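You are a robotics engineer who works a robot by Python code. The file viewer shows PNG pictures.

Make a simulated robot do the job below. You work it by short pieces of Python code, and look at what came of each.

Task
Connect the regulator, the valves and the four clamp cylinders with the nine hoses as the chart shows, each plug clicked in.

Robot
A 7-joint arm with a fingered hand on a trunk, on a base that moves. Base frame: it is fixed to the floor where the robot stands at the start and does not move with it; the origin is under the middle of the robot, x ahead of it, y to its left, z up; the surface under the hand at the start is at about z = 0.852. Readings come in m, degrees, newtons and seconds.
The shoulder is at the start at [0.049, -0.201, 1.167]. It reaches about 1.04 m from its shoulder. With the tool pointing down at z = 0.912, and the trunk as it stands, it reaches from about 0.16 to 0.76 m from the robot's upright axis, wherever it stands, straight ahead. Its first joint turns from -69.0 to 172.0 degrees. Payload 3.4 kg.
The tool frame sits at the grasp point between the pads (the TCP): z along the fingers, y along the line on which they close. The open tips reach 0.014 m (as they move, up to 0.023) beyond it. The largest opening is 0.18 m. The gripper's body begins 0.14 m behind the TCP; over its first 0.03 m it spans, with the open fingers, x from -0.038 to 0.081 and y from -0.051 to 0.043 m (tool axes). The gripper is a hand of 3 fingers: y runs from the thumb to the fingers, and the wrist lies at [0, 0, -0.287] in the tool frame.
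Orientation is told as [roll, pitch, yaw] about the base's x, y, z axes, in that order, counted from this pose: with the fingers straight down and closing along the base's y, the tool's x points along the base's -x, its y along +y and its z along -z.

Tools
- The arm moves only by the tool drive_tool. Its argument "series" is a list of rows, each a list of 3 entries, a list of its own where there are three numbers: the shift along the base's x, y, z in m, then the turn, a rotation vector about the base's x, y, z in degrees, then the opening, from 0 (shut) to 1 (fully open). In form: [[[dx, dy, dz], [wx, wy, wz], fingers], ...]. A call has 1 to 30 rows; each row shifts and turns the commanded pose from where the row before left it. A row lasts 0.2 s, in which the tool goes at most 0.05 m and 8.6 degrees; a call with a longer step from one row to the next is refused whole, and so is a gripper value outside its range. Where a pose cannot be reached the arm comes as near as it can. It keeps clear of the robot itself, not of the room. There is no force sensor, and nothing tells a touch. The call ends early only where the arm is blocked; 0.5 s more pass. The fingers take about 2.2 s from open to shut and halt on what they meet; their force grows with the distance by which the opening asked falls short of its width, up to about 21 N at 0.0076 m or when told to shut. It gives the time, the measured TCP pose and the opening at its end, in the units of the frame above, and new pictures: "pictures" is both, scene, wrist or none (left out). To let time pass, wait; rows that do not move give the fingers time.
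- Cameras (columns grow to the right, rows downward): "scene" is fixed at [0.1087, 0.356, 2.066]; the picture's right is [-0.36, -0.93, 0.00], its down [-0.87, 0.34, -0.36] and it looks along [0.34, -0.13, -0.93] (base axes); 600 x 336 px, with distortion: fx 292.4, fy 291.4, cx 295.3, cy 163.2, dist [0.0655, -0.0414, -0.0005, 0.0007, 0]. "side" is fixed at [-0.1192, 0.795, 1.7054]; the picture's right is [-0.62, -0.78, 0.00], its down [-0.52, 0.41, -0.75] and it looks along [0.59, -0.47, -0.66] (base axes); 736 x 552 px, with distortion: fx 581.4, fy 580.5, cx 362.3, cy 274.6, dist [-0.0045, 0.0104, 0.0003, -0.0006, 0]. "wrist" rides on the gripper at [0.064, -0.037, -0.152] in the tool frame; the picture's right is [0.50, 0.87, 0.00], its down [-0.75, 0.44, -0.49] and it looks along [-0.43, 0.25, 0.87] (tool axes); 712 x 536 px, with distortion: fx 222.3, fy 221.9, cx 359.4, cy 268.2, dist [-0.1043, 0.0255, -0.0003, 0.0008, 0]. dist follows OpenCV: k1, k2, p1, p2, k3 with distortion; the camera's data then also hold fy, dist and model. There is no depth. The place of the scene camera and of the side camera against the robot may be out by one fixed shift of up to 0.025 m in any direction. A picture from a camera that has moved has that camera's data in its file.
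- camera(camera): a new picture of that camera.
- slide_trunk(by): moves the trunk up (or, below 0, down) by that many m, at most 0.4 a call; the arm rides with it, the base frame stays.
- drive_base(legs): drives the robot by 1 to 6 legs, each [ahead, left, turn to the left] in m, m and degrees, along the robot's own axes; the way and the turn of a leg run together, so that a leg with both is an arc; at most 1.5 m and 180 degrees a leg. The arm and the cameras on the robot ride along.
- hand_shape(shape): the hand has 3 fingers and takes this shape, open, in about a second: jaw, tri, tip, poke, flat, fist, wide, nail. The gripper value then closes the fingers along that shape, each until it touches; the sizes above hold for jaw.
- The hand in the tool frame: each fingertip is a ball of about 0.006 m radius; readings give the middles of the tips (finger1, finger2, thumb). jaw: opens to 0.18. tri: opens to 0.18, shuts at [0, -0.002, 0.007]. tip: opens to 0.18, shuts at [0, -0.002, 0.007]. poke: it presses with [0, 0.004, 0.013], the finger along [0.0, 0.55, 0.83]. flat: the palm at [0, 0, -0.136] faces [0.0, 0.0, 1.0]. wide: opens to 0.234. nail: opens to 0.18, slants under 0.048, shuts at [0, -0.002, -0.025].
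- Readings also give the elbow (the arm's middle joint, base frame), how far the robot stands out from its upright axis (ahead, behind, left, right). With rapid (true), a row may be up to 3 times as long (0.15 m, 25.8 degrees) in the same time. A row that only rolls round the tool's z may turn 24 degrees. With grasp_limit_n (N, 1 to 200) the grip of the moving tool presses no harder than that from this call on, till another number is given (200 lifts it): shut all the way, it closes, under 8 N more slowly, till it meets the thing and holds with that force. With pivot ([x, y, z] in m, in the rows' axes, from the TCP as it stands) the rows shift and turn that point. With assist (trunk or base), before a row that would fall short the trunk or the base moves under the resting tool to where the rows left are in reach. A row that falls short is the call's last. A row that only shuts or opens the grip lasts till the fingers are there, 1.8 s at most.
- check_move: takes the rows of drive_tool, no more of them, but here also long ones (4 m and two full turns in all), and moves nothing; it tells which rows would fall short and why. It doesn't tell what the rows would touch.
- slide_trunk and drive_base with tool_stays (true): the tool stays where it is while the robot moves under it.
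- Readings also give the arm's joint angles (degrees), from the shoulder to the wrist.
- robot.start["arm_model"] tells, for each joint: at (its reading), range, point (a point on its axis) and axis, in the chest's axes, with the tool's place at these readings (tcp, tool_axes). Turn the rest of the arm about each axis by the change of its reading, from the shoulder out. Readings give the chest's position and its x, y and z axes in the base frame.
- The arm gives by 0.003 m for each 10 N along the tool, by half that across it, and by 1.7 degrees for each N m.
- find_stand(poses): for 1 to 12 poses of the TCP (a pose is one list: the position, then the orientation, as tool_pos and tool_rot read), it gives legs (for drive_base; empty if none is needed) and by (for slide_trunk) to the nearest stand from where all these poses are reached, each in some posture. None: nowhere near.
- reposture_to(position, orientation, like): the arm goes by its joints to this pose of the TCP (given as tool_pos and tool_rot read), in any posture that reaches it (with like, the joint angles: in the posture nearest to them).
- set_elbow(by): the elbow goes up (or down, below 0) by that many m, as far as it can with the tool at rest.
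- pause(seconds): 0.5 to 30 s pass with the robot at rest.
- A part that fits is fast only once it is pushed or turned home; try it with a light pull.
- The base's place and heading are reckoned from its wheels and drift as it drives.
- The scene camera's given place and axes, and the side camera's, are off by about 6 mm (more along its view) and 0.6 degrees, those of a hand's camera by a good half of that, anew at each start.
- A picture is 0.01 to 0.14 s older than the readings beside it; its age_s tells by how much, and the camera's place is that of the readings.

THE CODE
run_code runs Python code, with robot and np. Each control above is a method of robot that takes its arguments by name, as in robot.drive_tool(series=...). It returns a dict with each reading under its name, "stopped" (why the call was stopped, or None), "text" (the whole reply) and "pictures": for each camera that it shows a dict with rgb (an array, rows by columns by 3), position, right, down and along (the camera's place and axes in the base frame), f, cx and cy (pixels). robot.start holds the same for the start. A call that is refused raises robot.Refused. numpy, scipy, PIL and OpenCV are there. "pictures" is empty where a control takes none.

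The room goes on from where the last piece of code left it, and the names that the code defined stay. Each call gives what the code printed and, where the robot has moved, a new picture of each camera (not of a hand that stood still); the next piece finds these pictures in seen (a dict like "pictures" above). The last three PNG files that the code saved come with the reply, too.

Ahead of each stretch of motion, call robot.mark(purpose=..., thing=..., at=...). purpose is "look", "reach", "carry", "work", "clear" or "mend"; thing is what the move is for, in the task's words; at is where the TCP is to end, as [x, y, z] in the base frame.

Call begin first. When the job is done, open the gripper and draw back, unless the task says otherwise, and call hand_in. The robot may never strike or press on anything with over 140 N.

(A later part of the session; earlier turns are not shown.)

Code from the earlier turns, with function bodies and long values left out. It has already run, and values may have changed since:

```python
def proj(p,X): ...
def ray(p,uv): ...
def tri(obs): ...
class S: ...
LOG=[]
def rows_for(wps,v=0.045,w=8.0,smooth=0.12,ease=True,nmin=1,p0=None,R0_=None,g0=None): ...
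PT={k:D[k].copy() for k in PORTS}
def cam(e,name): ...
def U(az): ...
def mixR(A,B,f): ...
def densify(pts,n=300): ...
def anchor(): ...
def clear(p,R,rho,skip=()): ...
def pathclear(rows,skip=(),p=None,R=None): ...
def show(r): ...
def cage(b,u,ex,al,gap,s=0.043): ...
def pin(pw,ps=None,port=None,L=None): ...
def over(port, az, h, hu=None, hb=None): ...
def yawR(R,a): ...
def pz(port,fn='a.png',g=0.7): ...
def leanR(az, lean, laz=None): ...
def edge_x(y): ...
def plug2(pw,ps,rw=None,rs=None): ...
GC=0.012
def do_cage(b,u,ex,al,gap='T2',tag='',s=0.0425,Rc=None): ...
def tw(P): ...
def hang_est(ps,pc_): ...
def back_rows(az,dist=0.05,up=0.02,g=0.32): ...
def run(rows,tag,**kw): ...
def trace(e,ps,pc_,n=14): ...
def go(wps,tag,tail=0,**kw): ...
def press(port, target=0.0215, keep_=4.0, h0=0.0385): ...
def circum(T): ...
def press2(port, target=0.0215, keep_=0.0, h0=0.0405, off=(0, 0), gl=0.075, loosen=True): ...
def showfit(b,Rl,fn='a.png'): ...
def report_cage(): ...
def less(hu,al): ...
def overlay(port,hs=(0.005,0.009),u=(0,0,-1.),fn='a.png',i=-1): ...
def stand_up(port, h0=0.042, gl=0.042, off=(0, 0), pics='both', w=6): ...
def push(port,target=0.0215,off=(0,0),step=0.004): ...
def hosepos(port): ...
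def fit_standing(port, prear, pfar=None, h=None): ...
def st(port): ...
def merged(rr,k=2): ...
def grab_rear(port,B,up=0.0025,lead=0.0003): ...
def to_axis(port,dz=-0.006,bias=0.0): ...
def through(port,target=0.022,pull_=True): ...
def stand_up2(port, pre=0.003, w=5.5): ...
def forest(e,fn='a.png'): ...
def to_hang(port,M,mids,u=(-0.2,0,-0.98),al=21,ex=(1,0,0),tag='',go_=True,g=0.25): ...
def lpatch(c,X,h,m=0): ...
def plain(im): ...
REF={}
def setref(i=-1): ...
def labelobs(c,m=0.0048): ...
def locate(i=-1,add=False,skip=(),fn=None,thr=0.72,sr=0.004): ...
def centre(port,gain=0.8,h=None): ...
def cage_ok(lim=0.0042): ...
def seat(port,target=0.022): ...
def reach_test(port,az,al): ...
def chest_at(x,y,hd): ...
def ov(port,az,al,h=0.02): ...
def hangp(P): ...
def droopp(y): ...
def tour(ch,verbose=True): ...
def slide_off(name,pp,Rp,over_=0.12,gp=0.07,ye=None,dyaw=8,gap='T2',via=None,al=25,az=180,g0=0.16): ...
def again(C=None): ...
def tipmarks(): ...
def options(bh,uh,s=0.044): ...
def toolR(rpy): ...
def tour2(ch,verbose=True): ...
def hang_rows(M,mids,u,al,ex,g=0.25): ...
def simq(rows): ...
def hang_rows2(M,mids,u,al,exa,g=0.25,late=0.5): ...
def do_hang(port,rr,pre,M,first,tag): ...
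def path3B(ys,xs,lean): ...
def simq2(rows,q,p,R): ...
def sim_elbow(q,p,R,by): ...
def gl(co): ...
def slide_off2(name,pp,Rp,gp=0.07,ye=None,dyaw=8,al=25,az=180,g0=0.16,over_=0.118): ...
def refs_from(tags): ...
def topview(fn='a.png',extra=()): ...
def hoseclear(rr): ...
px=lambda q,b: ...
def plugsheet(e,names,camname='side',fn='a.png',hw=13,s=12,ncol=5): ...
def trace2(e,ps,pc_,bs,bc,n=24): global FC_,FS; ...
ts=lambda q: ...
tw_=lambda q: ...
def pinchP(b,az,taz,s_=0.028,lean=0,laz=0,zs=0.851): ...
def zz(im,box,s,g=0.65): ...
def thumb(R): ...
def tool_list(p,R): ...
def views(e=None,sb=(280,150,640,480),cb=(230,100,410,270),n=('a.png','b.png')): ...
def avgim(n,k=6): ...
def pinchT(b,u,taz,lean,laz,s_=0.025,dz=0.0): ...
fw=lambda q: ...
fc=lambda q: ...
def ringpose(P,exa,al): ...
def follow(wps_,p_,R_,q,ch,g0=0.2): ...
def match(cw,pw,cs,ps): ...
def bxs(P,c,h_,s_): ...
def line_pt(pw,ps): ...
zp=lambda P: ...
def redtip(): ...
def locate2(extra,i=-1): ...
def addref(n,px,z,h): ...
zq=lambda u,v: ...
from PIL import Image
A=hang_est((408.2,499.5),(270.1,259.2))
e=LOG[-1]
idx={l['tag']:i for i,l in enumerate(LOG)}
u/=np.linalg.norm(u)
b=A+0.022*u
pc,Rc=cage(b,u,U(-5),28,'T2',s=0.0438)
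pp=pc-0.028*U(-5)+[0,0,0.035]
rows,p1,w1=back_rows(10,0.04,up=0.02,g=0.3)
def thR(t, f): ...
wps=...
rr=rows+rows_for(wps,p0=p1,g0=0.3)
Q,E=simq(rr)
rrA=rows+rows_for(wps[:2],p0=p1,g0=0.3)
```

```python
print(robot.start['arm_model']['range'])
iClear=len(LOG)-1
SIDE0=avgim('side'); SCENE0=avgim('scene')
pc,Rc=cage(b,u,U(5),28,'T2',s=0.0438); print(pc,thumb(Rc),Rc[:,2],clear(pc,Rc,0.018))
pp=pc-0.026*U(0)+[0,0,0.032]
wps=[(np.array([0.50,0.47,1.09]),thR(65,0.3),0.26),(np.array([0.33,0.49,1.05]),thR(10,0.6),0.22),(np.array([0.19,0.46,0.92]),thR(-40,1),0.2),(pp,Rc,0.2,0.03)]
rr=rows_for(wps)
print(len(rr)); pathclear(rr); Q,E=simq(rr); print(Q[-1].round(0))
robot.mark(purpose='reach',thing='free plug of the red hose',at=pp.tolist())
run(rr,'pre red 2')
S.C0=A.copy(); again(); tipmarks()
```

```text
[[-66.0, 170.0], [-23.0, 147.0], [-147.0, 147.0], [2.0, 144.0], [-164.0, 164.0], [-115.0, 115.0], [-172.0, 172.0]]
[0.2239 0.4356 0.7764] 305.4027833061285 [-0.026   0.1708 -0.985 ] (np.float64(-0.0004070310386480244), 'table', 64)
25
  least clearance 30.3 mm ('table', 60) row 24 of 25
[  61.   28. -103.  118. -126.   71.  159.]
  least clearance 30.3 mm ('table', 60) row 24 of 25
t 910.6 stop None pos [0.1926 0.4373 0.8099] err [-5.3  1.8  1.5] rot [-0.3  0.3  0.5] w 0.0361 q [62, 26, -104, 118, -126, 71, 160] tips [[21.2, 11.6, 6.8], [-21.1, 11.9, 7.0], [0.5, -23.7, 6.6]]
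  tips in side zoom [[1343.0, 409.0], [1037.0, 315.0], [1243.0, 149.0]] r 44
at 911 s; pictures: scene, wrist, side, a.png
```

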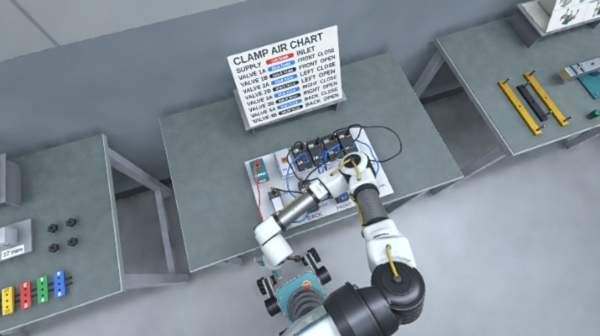

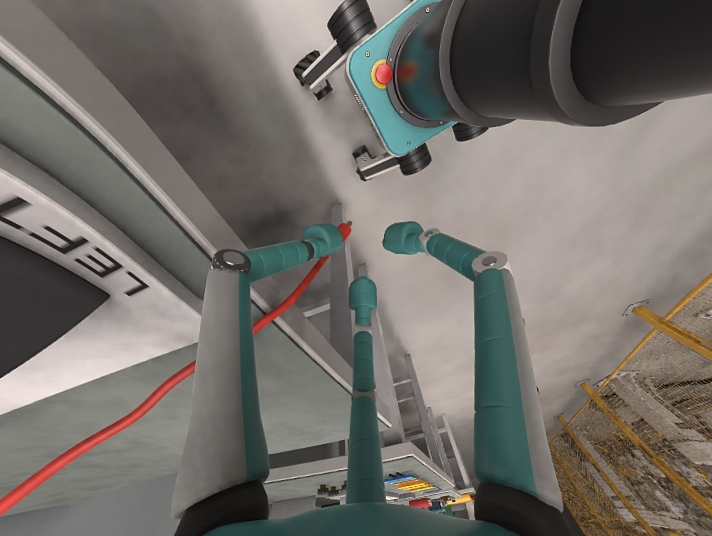

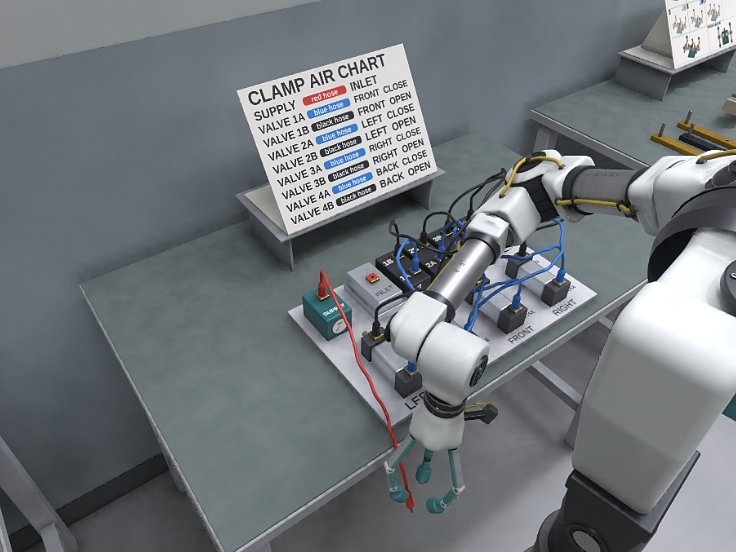

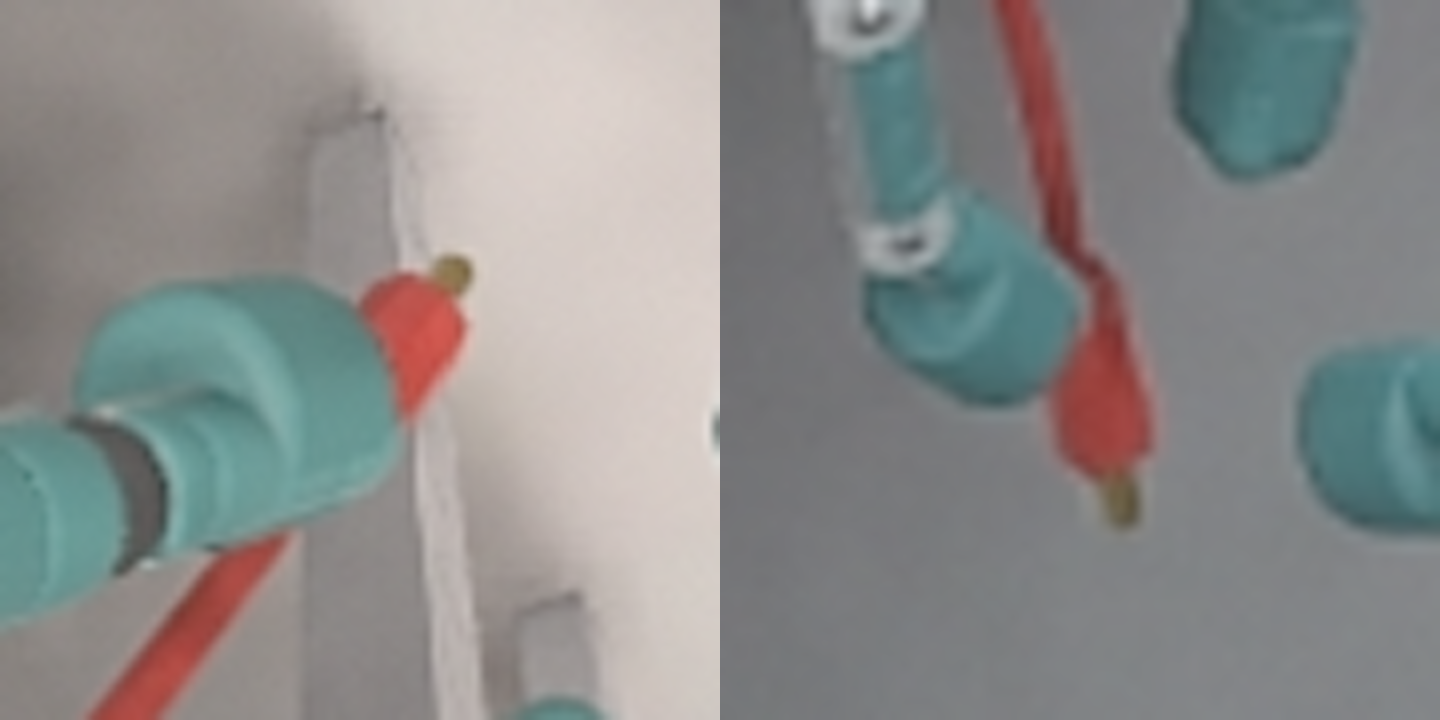

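```python
S.az0,S.pit0=172,58
bh,uh=plug2((454,274),(1123,510),rs=(1088,305))
options(bh,uh,s=0.0438)
e=LOG[-1]; cw=e['cam']; cs=cam(e,'side')
for s_ in (0,0.012,0.034,0.042):
    X=bh-uh*s_; print(s_,((proj(cw,X)[0]+.5-S.bx[0][:2])*S.bx[0][2]).round(0),((proj(cs,X)[0]+.5-S.bx[1][:2])*S.bx[1][2]+[720,0]).round(0))
print(e['tcp'][0],S.p)
```

```text
ball [0.2007 0.4415 0.7313] az 176 pitch 73 res [-0.3, 0.2, 0.4, 0.4, -0.0, -0.0, 0.1, 0.5]
[-0.0021 -0.0133  0.0784] [0.2972 0.0434 0.9538] 17.47757122452853
20 [(10, 14, 8), (0, 23, 11), (-10, 18, 19), (-20, 10, 29)]
24 [(10, 19, 10), (0, 27, 13), (-10, 23, 21), (-20, 15, 30)]
28 [(10, 24, 13), (0, 31, 15), (-10, 28, 23), (-20, 20, 32)]
0 [454. 275.] [1126.  512.]
0.012 [433. 324.] [1115.  454.]
0.034 [390. 424.] [1096.  345.]
0.042 [373. 465.] [1088.  305.]
[0.1938 0.4381 0.8104] [0.1979 0.4356 0.8084]
at 911 s; pictures: none, as the robot has not moved
```

```python
for t in (180,200,220):
    bh,uh=plug2((454,274),(1123,510),rw=(454-0.585*t,274+0.81*t),rs=(1088,305))
print(S.bx)
Image.fromarray(zz(avgim('wrist'),(315,205,375,275),14,0.8)).save('a.png')
Image.fromarray(zz(avgim('side'),(390,470,430,520),18,0.8)).save('b.png')
```

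```text
ball [0.201  0.442  0.7294] az 157 pitch 70 res [-0.6, -0.6, -0.5, 1.7, 0.1, 1.5, 2.1, -1.6, -0.3, 0.4]
  ball [0.2009 0.4419 0.7298] az 163 pitch 69 res [-0.5, -0.4, -0.2, 1.4, 0.6, 0.7, 0.6, -2.1, -0.2, 0.4]
  ball [0.2009 0.4417 0.7304] az 168 pitch 67 res [-0.4, -0.2, 0.0, 1.0, 1.2, -0.2, -0.9, -2.7, -0.1, 0.3]
[(293, 189, 8), (378, 469, 12)]
at 911 s; pictures: a.png, b.png
```

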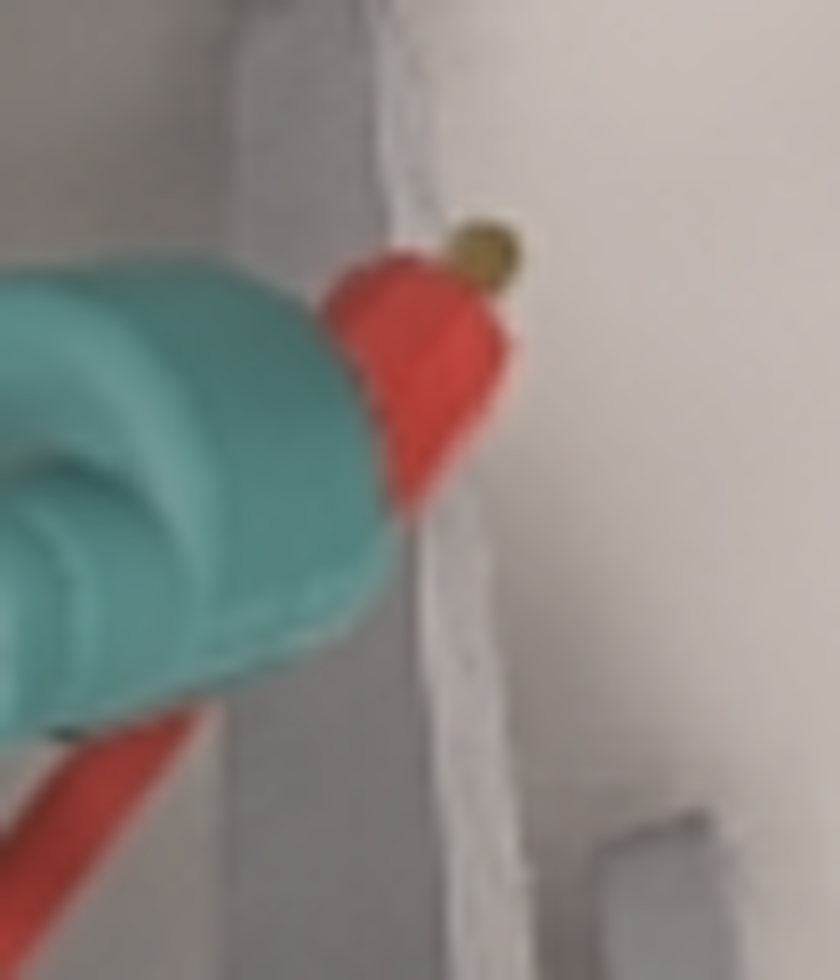

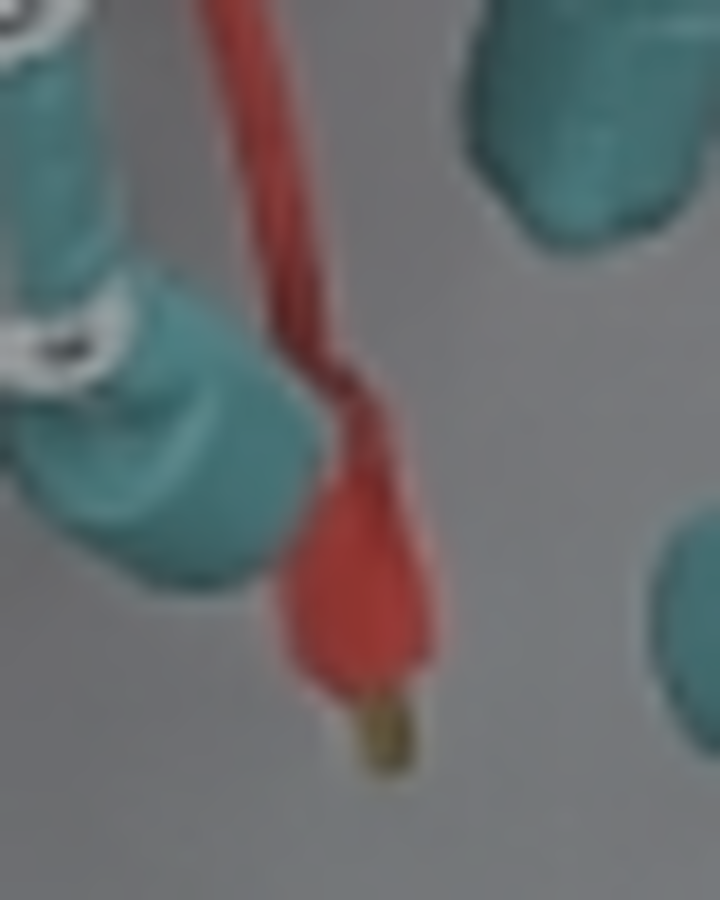

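```python
Image.fromarray(zz(SIDE0,(378,469,438,529),12,0.8)).save('a.png')
for t in (200,220,240):
    bh,uh=plug2((454,274),(1123,510),rw=(454-0.585*t,274+0.81*t),rs=(1073,274))
```

```text
ball [0.2008 0.4417 0.7305] az 164 pitch 67 res [-0.4, -0.1, 0.1, 0.9, -0.8, 1.2, 2.0, 0.7, -0.1, 0.3]
  ball [0.2008 0.4416 0.7311] az 168 pitch 65 res [-0.3, 0.1, 0.3, 0.5, -0.3, 0.3, 0.6, 0.2, -0.1, 0.2]
  ball [0.2007 0.4415 0.7317] az 172 pitch 63 res [-0.2, 0.4, 0.6, 0.0, 0.4, -0.6, -0.9, -0.3, 0.0, 0.2]
at 911 s; pictures: a.png
```

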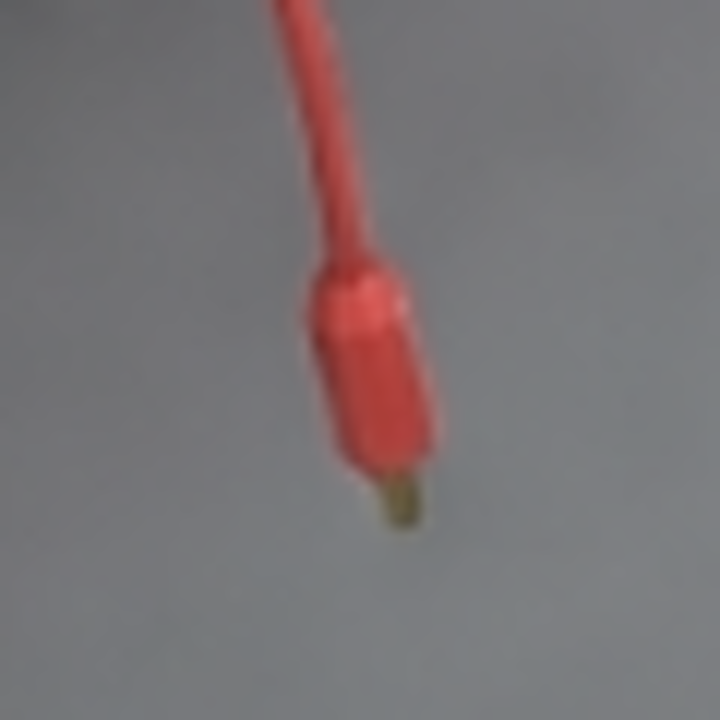

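```python
bh,uh=plug2((454,274),(1123,510),rw=(454-0.585*222,274+0.81*222),rs=(1071,274))
options(bh,uh,s=0.0438)
for ex in (0,-5,-10):
  for al in (28,30):
    pc,Rc=cage(bh,uh,U(ex),al,'T2',s=0.0438); rr=rows_for([(pc,Rc,0.13,0.016)]); Q,E=simq(rr); print(ex,al,pc,round(thumb(Rc)),Q[-1].round(0),round(clear(pc,Rc,0.018)[0]*1e3,1), robot.check_move(series=rr)['text'][:40])
```

```text
ball [0.2008 0.4416 0.7311] az 169 pitch 65 res [-0.3, 0.1, 0.3, 0.5, -0.2, 0.3, 0.5, 0.2, -0.0, 0.2]
[-0.0021 -0.0133  0.0785] [0.3595 0.1683 0.9178] 23.38986329396609
20 [(10, -4, 6), (0, 4, 8), (-10, 2, 18), (-20, -6, 29)]
24 [(10, 1, 5), (0, 10, 7), (-10, 8, 18), (-20, -1, 29)]
28 [(10, 7, 7), (0, 16, 8), (-10, 13, 18), (-20, 4, 29)]
0 28 [0.2187 0.4374 0.7776] 300 [  54.   25.  -98.  113. -134.   79.  161.] 16.2 every row is in reach
fingertips at the 
0 30 [0.2185 0.4374 0.7776] 300 [  53.   25.  -98.  114. -137.   81.  163.] 19.2 every row is in reach
fingertips at the 
-5 28 [0.2187 0.4377 0.7777] 295 [  53.   23.  -96.  112. -134.   83.  165.] 17.3 every row is in reach
fingertips at the 
-5 30 [0.2185 0.4377 0.7776] 295 [  52.   23.  -96.  113. -136.   85.  166.] 19.8 every row is in reach
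fingertips at the 
-10 28 [0.2188 0.438  0.7777] 290 [  51.   22.  -94.  110. -133.   87.  169.] 13.0 every row is in reach
fingertips at the 
-10 30 [0.2185 0.4381 0.7777] 290 [  50.   21.  -93.  111. -136.   89.  170.] 15.5 every row is in reach
fingertips at the
at 911 s; pictures: scene, wrist, side
```

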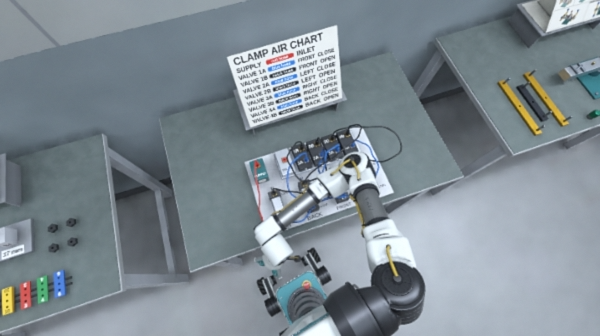

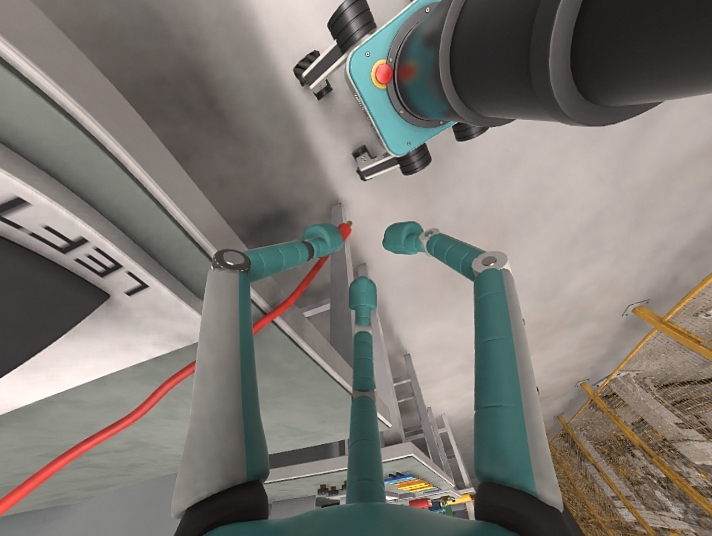

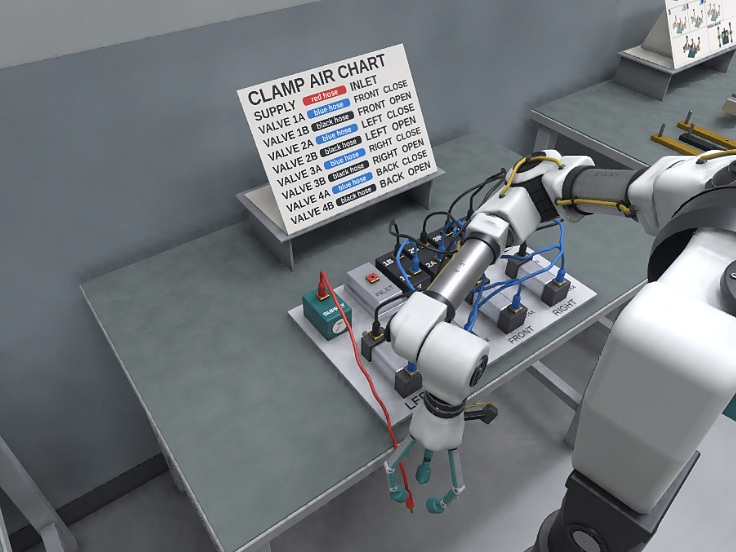

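```python
print(S.r['elbow'])
do_cage(bh,uh,U(0),28,tag='red 2',s=0.0438)
report_cage()
pz(None)
```

```text
[0.3313, 0.068, 1.1712]
  least clearance 16.3 mm ('table', 64) row 4 of 7
t 913.9 stop None pos [0.2191 0.4371 0.777 ] err [ 0.4 -0.3 -0.6] rot [-0.4  0.3  0.3] w 0.0000 q [56, 24, -100, 113, -132, 78, 163] tips [[5.9, 2.9, 6.4], [-7.6, 6.3, 8.3], [-1.0, -6.9, 7.8]]
  rho [7.1 8.7 7.7]
  tips [[5.9, 2.9, 6.4], [-7.6, 6.3, 8.3], [-1.0, -6.9, 7.8]] circ [-1.8  1. ] 7.9
  predicted ball px [441 270]  predicted ball px [1108  488]
at 914 s; pictures: scene, wrist, side, a.png
```

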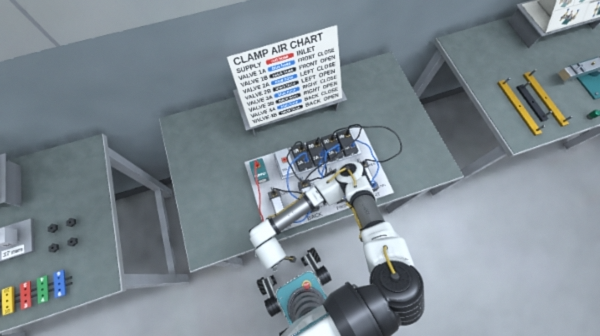

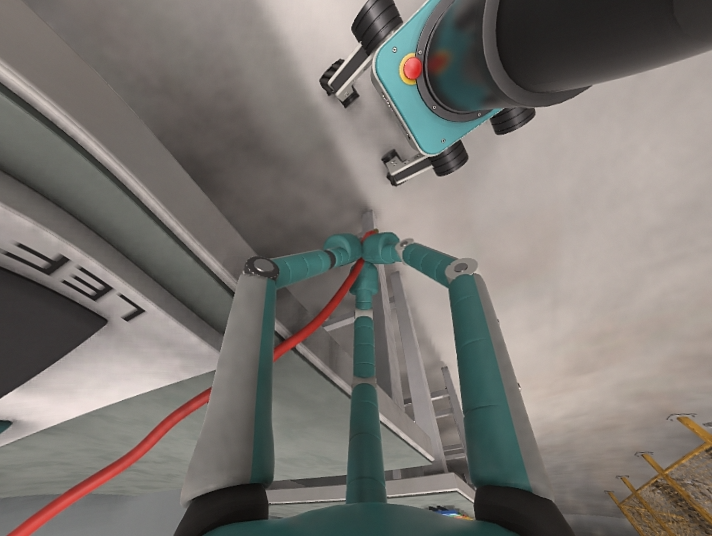

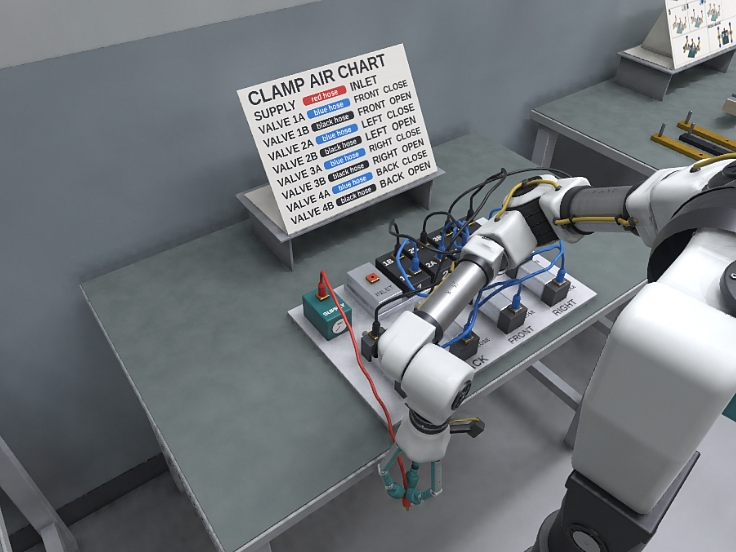

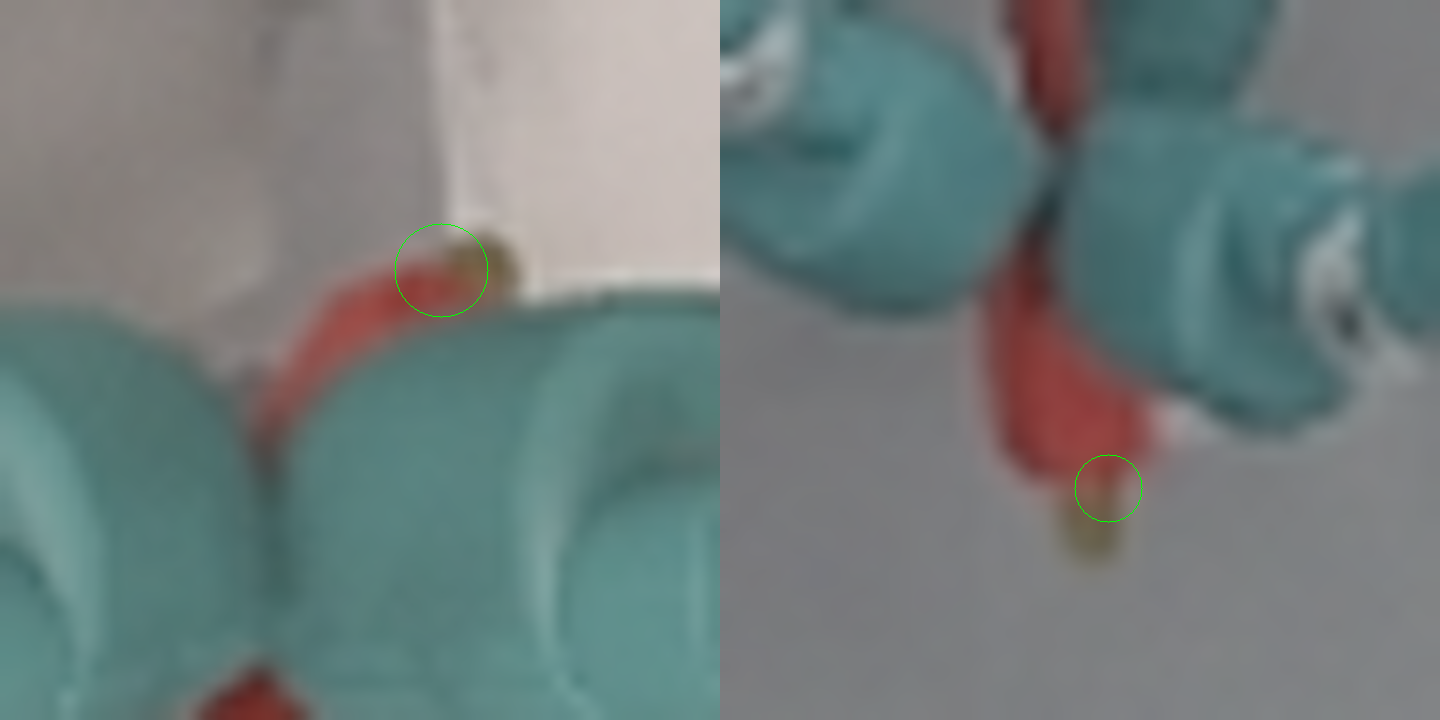

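```python
print(pin((478,274),(1092,535)))
Image.fromarray(zz(SIDE0,(345,195,465,335),8,0.8)).save('a.png')
Image.fromarray(zz(SCENE0,(270,130,325,210),14,0.8)).save('b.png')
Image.fromarray(zz(LOG[iClear]['pics']['wrist']['rgb'],(260,260,480,460),5,0.8)).save('c.png')
for k in ['INL','1A','1B','LO','BO','LC','SUP','FO','FC']: print(k,PT[k])
```

```text
hb [11.1  9.3 53.6] L 48.3 hu [0.239 0.185 0.953] alpha 17.6 res [[-0.1, 0.0], [0.0, 0.0]] axis [-0.247  0.118 -0.962] 
[0.2102 0.442  0.7235]
INL [0.5585 0.2416 0.9102]
1A [0.523  0.1577 0.9102]
1B [0.5801 0.1555 0.9102]
LO [0.4376 0.3314 0.9063]
BO [0.4326 0.2013 0.9063]
LC [0.3354 0.3356 0.9063]
SUP [0.573  0.356  0.9182]
FO [0.4273 0.0713 0.9063]
FC [0.3253 0.0754 0.9063]
at 914 s; pictures: a.png, b.png, c.png
```

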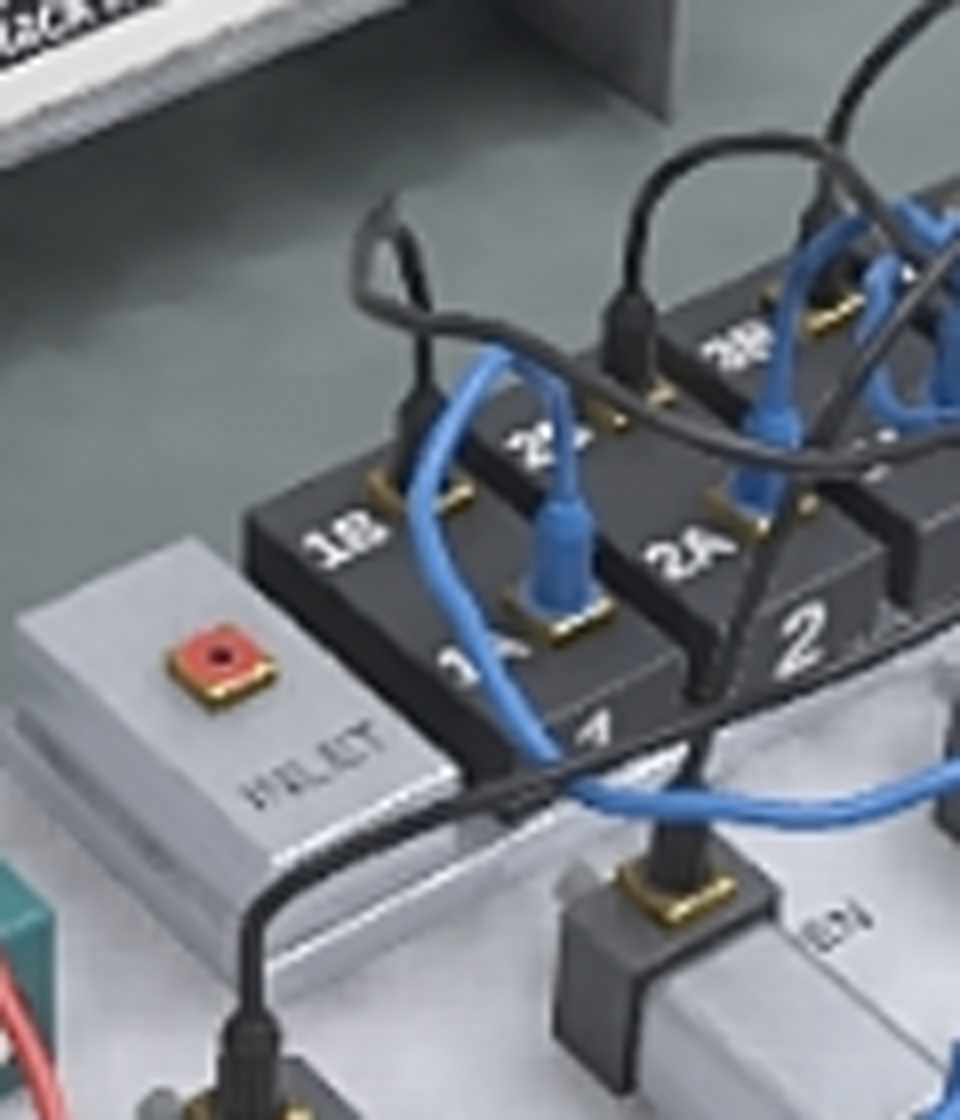

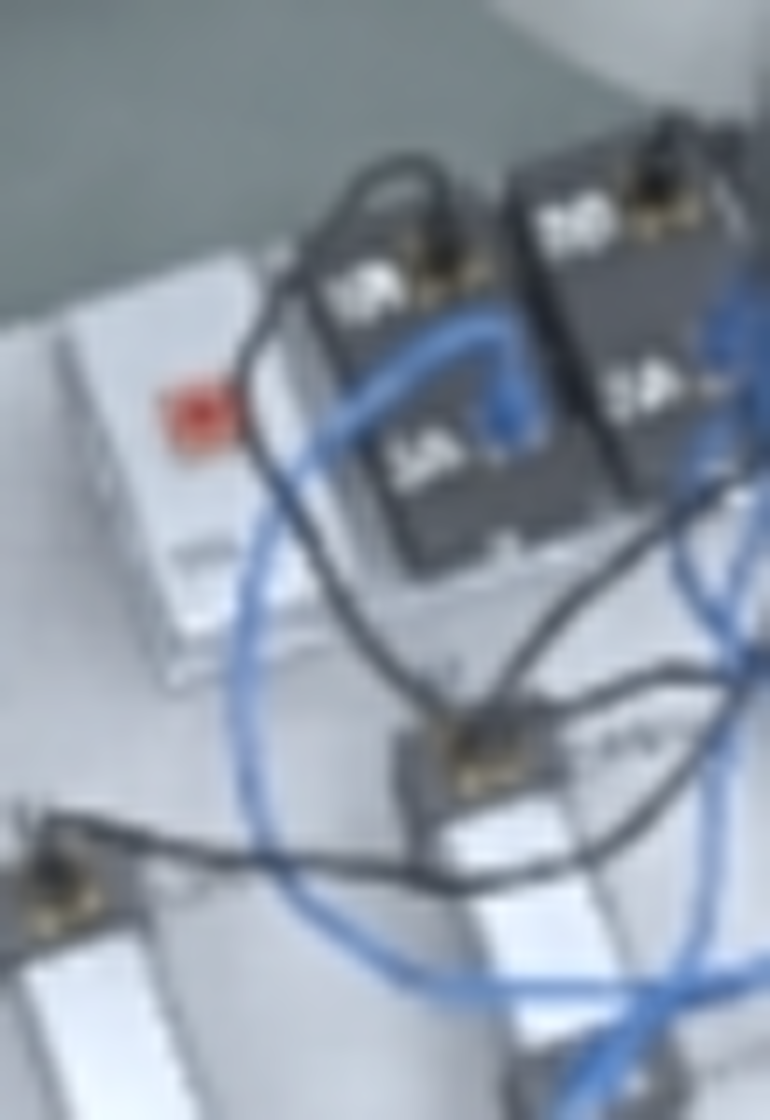

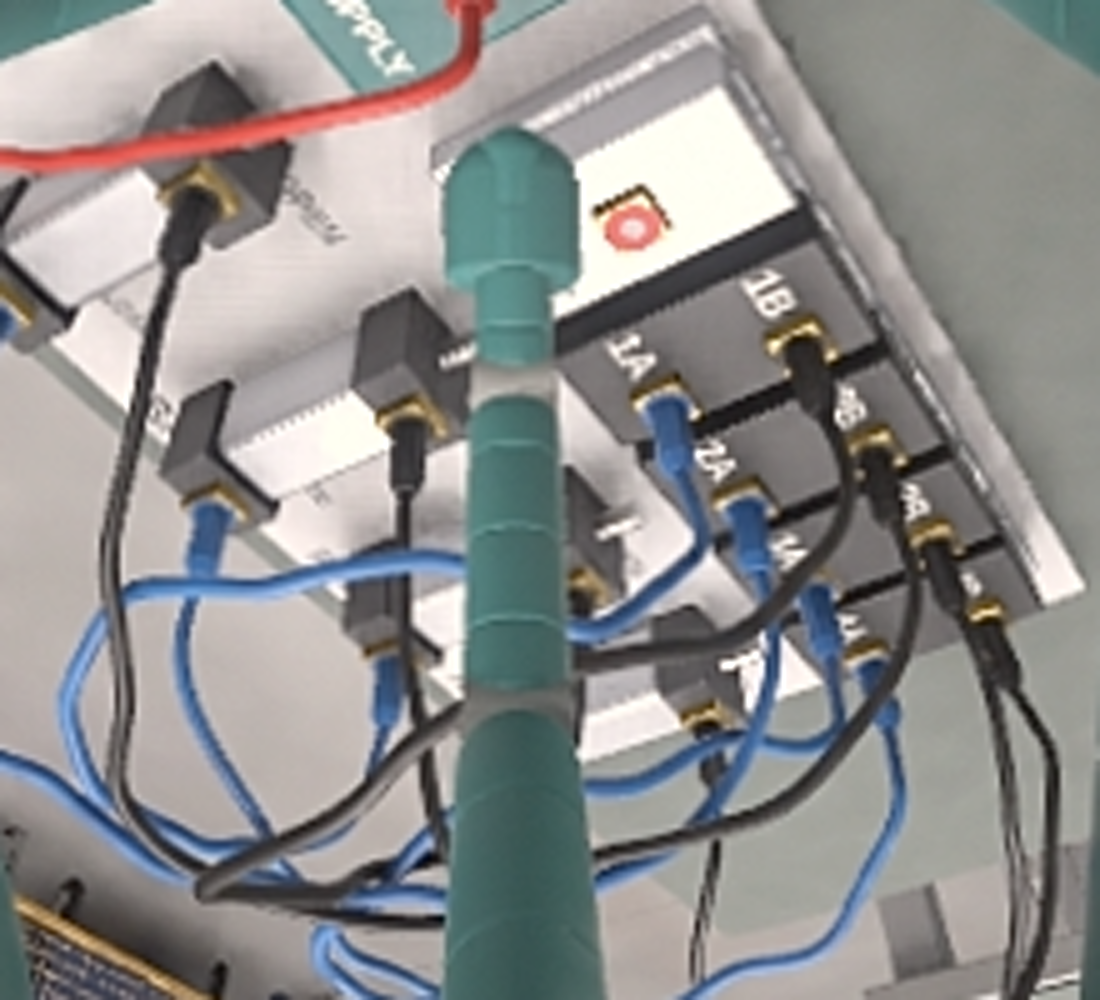

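```python
e0=LOG[iClear]; cs=cam(e0,'side'); cc=cam(e0,'scene'); cw0=cam(e0,'wrist')
SA=lambda q:np.array([345+q[0]/8-.5,195+q[1]/8-.5]); CA=lambda q:np.array([270+q[0]/14-.5,130+q[1]/14-.5]); WA=lambda q:np.array([260+q[0]/5-.5,260+q[1]/5-.5])
def m2(c1,f1,p1,c2,f2,p2):
    A_=densify(np.array([f1(q) for q in p1]),300); out=[]; k0=0
    for q in p2:
        s2=f2(q); d2=ray(c2,s2)[0]; d1=ray(c1,A_); n_=np.cross(d1,d2); D=np.abs(n_@(c2['position']-c1['position']))/np.linalg.norm(n_,axis=1)
        k=k0+D[k0:k0+110].argmin(); k0=k
        out.append(np.r_[tri([(c1,A_[k]),(c2,s2)])[0],D[k]*1e3])
    return np.array(out)
K1s=[(425,380),(420,290),(388,212),(362,250),(360,295),(420,322),(500,332),(600,390),(700,440),(810,462),(950,440)]
K1w=[(820,410),(848,480),(810,570),(740,635),(650,650),(575,660),(460,715),(350,800),(205,885),(330,895),(420,860)]
K1c=[(445,220),(420,165),(370,180),(295,270),(240,390),(290,520),(380,660),(450,725),(560,715),(660,672),(730,680)]
B1s=[(565,500),(560,400),(505,352),(450,420),(422,490),(450,590),(500,700),(570,785),(700,810),(830,812),(950,770)]
B1w=[(680,470),(702,530),(660,590),(590,630),(520,600),(460,565),(390,560),(280,588),(130,590),(68,690),(110,810)]
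B1c=[(505,385),(500,330),(450,335),(330,440),(260,540),(240,700),(270,860),(420,985),(600,992),(760,970)]
KK=m2(cw0,WA,K1w,cs,SA,K1s); print(KK.round(3)); print(m2(cs,SA,K1s,cc,CA,K1c).round(3))
BB=m2(cw0,WA,B1w,cs,SA,B1s); print(BB.round(3)); print(m2(cs,SA,B1s,cc,CA,B1c).round(3))
```

```text
[[ 0.58   0.156  0.944  0.448]
 [ 0.52   0.216  1.038  0.012]
 [ 0.528  0.223  1.052 13.857]
 [ 0.528  0.228  1.049  3.457]
 [ 0.493  0.259  1.073  0.007]
 [ 0.459  0.271  1.092  0.044]
 [ 0.441  0.265  1.098  0.043]
 [ 0.424  0.25   1.087  3.191]
 [ 0.408  0.235  1.078  4.803]
 [ 0.392  0.219  1.071  0.134]
 [ 0.391  0.175  1.056  0.147]]
[[ 0.578  0.157  0.946  2.094]
 [ 0.59   0.159  0.961  0.008]
 [ 0.58   0.175  0.976  9.602]
 [ 0.543  0.21   1.016 12.421]
 [ 0.502  0.243  1.056  6.112]
 [ 0.457  0.249  1.08   0.179]
 [ 0.415  0.241  1.077  0.209]
 [ 0.392  0.231  1.078  0.172]
 [ 0.388  0.202  1.066  0.226]
 [ 0.393  0.172  1.052  0.328]
 [ 0.394  0.158  1.042 16.197]]
[[0.524 0.157 0.941 0.074]
 [0.524 0.162 0.976 0.101]
 [0.514 0.192 1.012 0.058]
 [0.497 0.225 1.018 0.231]
 [0.487 0.242 1.013 0.222]
 [0.451 0.265 1.019 0.066]
 [0.42  0.277 1.015 0.146]
 [0.397 0.277 1.006 0.07 ]
 [0.363 0.272 1.022 0.114]
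 [0.343 0.254 1.025 0.284]
 [0.332 0.231 1.033 0.223]]
[[ 0.522  0.159  0.944  0.064]
 [ 0.527  0.159  0.974  0.313]
 [ 0.565  0.158  0.886  0.026]
 [ 0.517  0.211  0.949 11.328]
 [ 0.48   0.246  0.993 10.988]
 [ 0.436  0.272  1.019  0.163]
 [ 0.394  0.28   1.01   0.177]
 [ 0.345  0.257  1.026  0.233]
 [ 0.333  0.218  1.021 14.744]
 [ 0.343  0.18   0.986 45.935]]
at 914 s; pictures: none, as the robot has not moved
```

```python
anchor()
pI,RI=over('INL',115,0.022); print(pI,thumb(RI),RI[:,2],clear(pI,RI,0.012))
Rs0=S.R.copy(); t0=thumb(Rs0)-360; t1=thumb(RI)
def Rt(t,f): return mixR(yawR(Rs0,t-t0),yawR(RI,t-t1),f)
wps=[(np.array([0.208,0.438,0.86]),Rt(t0+3,0),GC,0.03),(np.array([0.25,0.43,0.98]),Rt(-50,0.1),GC,0.04),(np.array([0.36,0.39,1.11]),Rt(-25,0.3),GC,0.04),(np.array([0.46,0.33,1.19]),Rt(15,0.5),GC,0.04),(np.array([0.54,0.285,1.19]),Rt(62,0.7),GC,0.04),(np.array([0.578,0.268,1.13]),Rt(102,0.9),GC,0.04)]
rr=rows_for(wps)
for r_ in rr: r_[2]=GC
print(len(rr)); pathclear(rr); Q,E=simq(rr); print(Q[::4].round(0),Q[-1].round(0),np.max(E))
print(robot.check_move(series=merged(rr))['text'][:300])
rr2=rows_for(wps+[(np.array([0.574,0.256,1.04]),RI,GC),(pI,RI,GC)]); Q,E=simq(rr2); print(Q[-1].round(0),np.max(E)); pathclear(rr2); print(robot.check_move(series=merged(rr2))['text'][:300])
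```

```text
[0.561  0.2417 0.9876] 115.0 [-0.2956  0.0597 -0.9534] (np.float64(0.06072474975221381), 'pINL', 0)
28
  least clearance 19.2 mm ('table', 61) row 0 of 28
[[  55.   25.  -97.  115. -132.   80.  161.]
 [  63.   26.  -87.  125. -120.   92.  158.]
 [  79.   33.  -79.  123. -100.   94.  132.]
 [  89.   42.  -76.  112.  -88.   94.   88.]
 [  93.   45.  -77.   97.  -81.   96.   40.]
 [  95.   43.  -82.   81.  -76.   98.   -5.]
 [  96.   38.  -89.   66.  -73.  100.  -46.]] [ 96.  33. -94.  56. -73. 101. -71.] 1.9801244085371905e-05
every row is in reach
fingertips at the last pose, as now bent (base frame): [[0.582, 0.267, 1.121], [0.57, 0.261, 1.123], [0.575, 0.275, 1.123]]
[ 85.  35. -98.  57. -76.  92. -87.] 1.9804277998732337e-05
  least clearance 19.3 mm ('table', 61) row 0 of 31
every row is in reach
fingertips at the last pose, as now bent (base frame): [[0.565, 0.242, 0.979], [0.554, 0.233, 0.98], [0.556, 0.248, 0.981]]
at 914 s; pictures: scene, wrist, side
```

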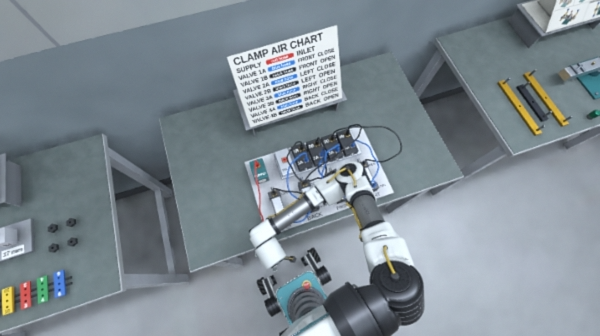

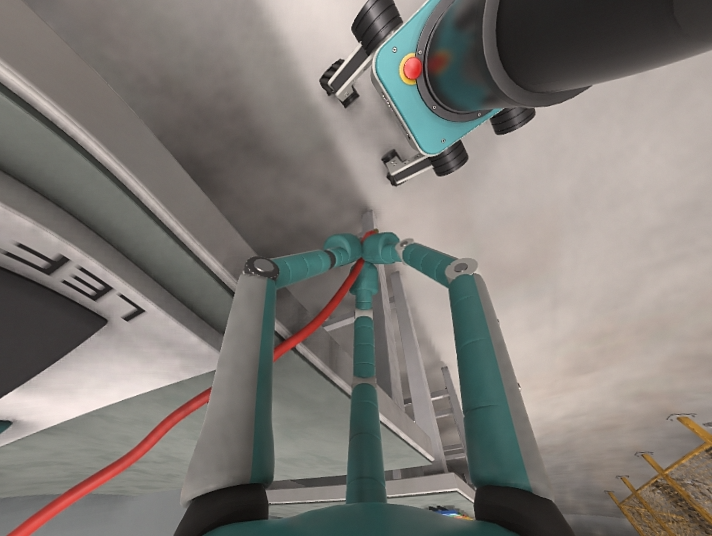

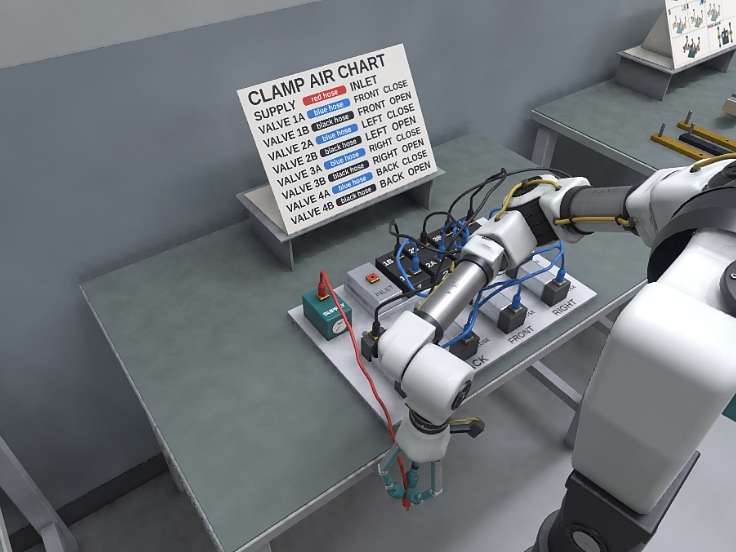

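```python
robot.mark(purpose='carry',thing='red hose plug to INLET',at=pI.tolist())
run(rr,'red 2 top')
report_cage()
views(sb=(260,100,520,400),cb=(220,90,360,240))
```

```text
least clearance 19.2 mm ('table', 61) row 0 of 28
t 920.2 stop None pos [0.5767 0.2706 1.1297] err [-1.3  2.6 -0.3] rot [ 0.2 -0.2 -0.1] w 0.0000 q [89, 34, -79, 58, -83, 107, -68] tips [[5.9, 2.9, 6.4], [-9.1, 4.7, 7.9], [-1.0, -6.9, 7.8]]
  tips [[5.9, 2.9, 6.4], [-9.1, 4.7, 7.9], [-1.0, -6.9, 7.8]] circ [-1.9  1.1] 8.0
at 920 s; pictures: scene, wrist, side, a.png, b.png
```

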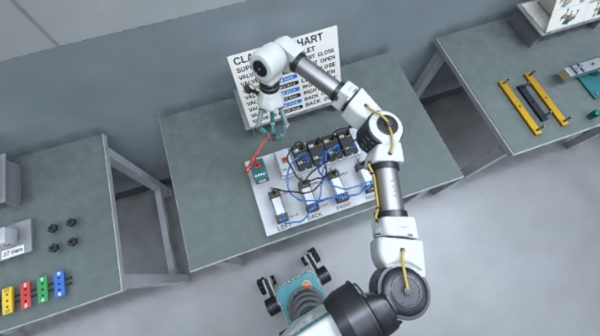

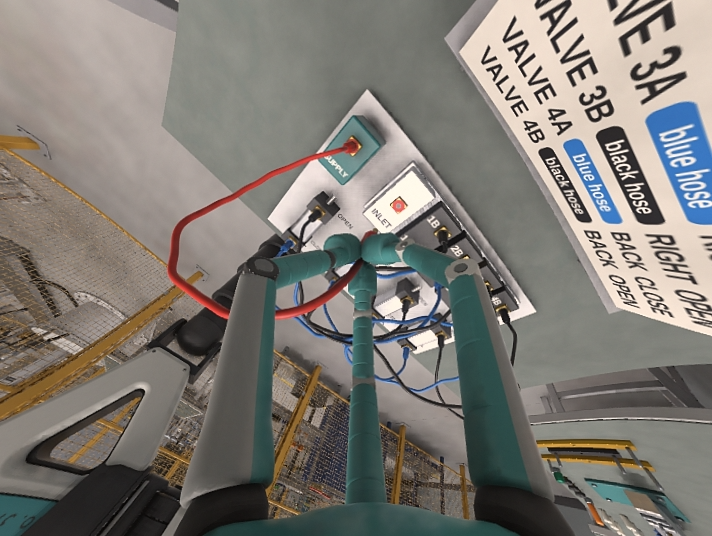

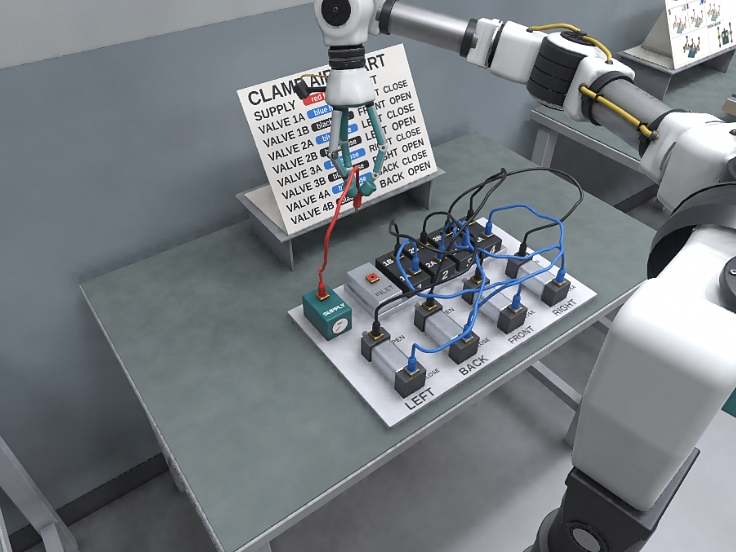

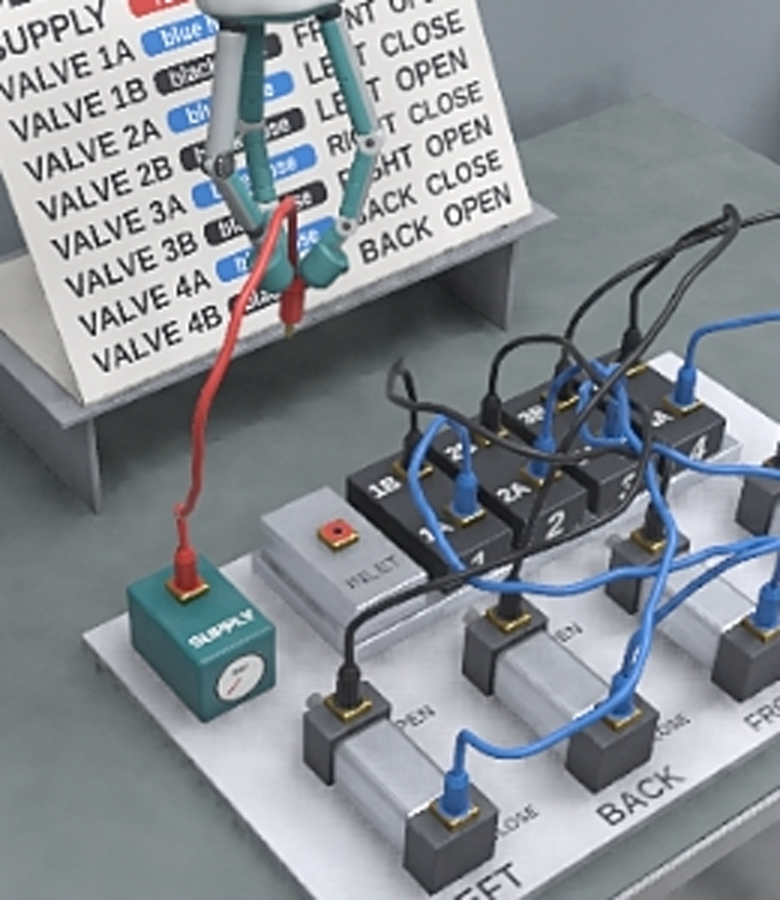

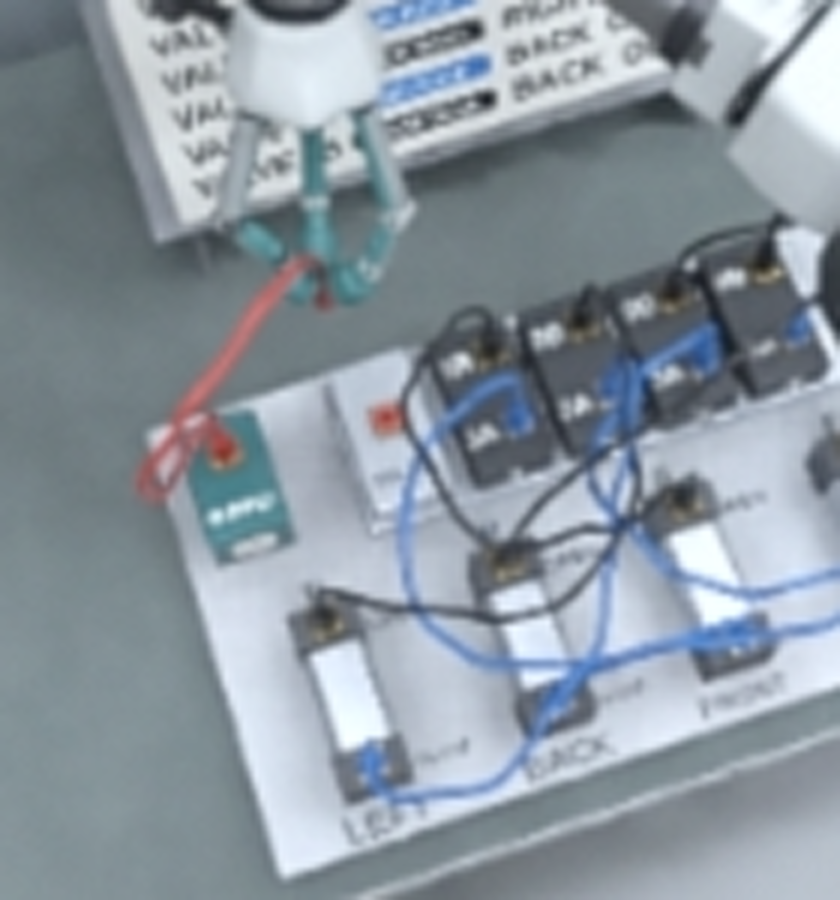

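```python
REF.clear(); locate(); pz(None)
```

```text
  located: TOO FEW marks ['INL']
  predicted ball px [448 274]  predicted ball px [1106  503]
at 920 s; pictures: a.png
```

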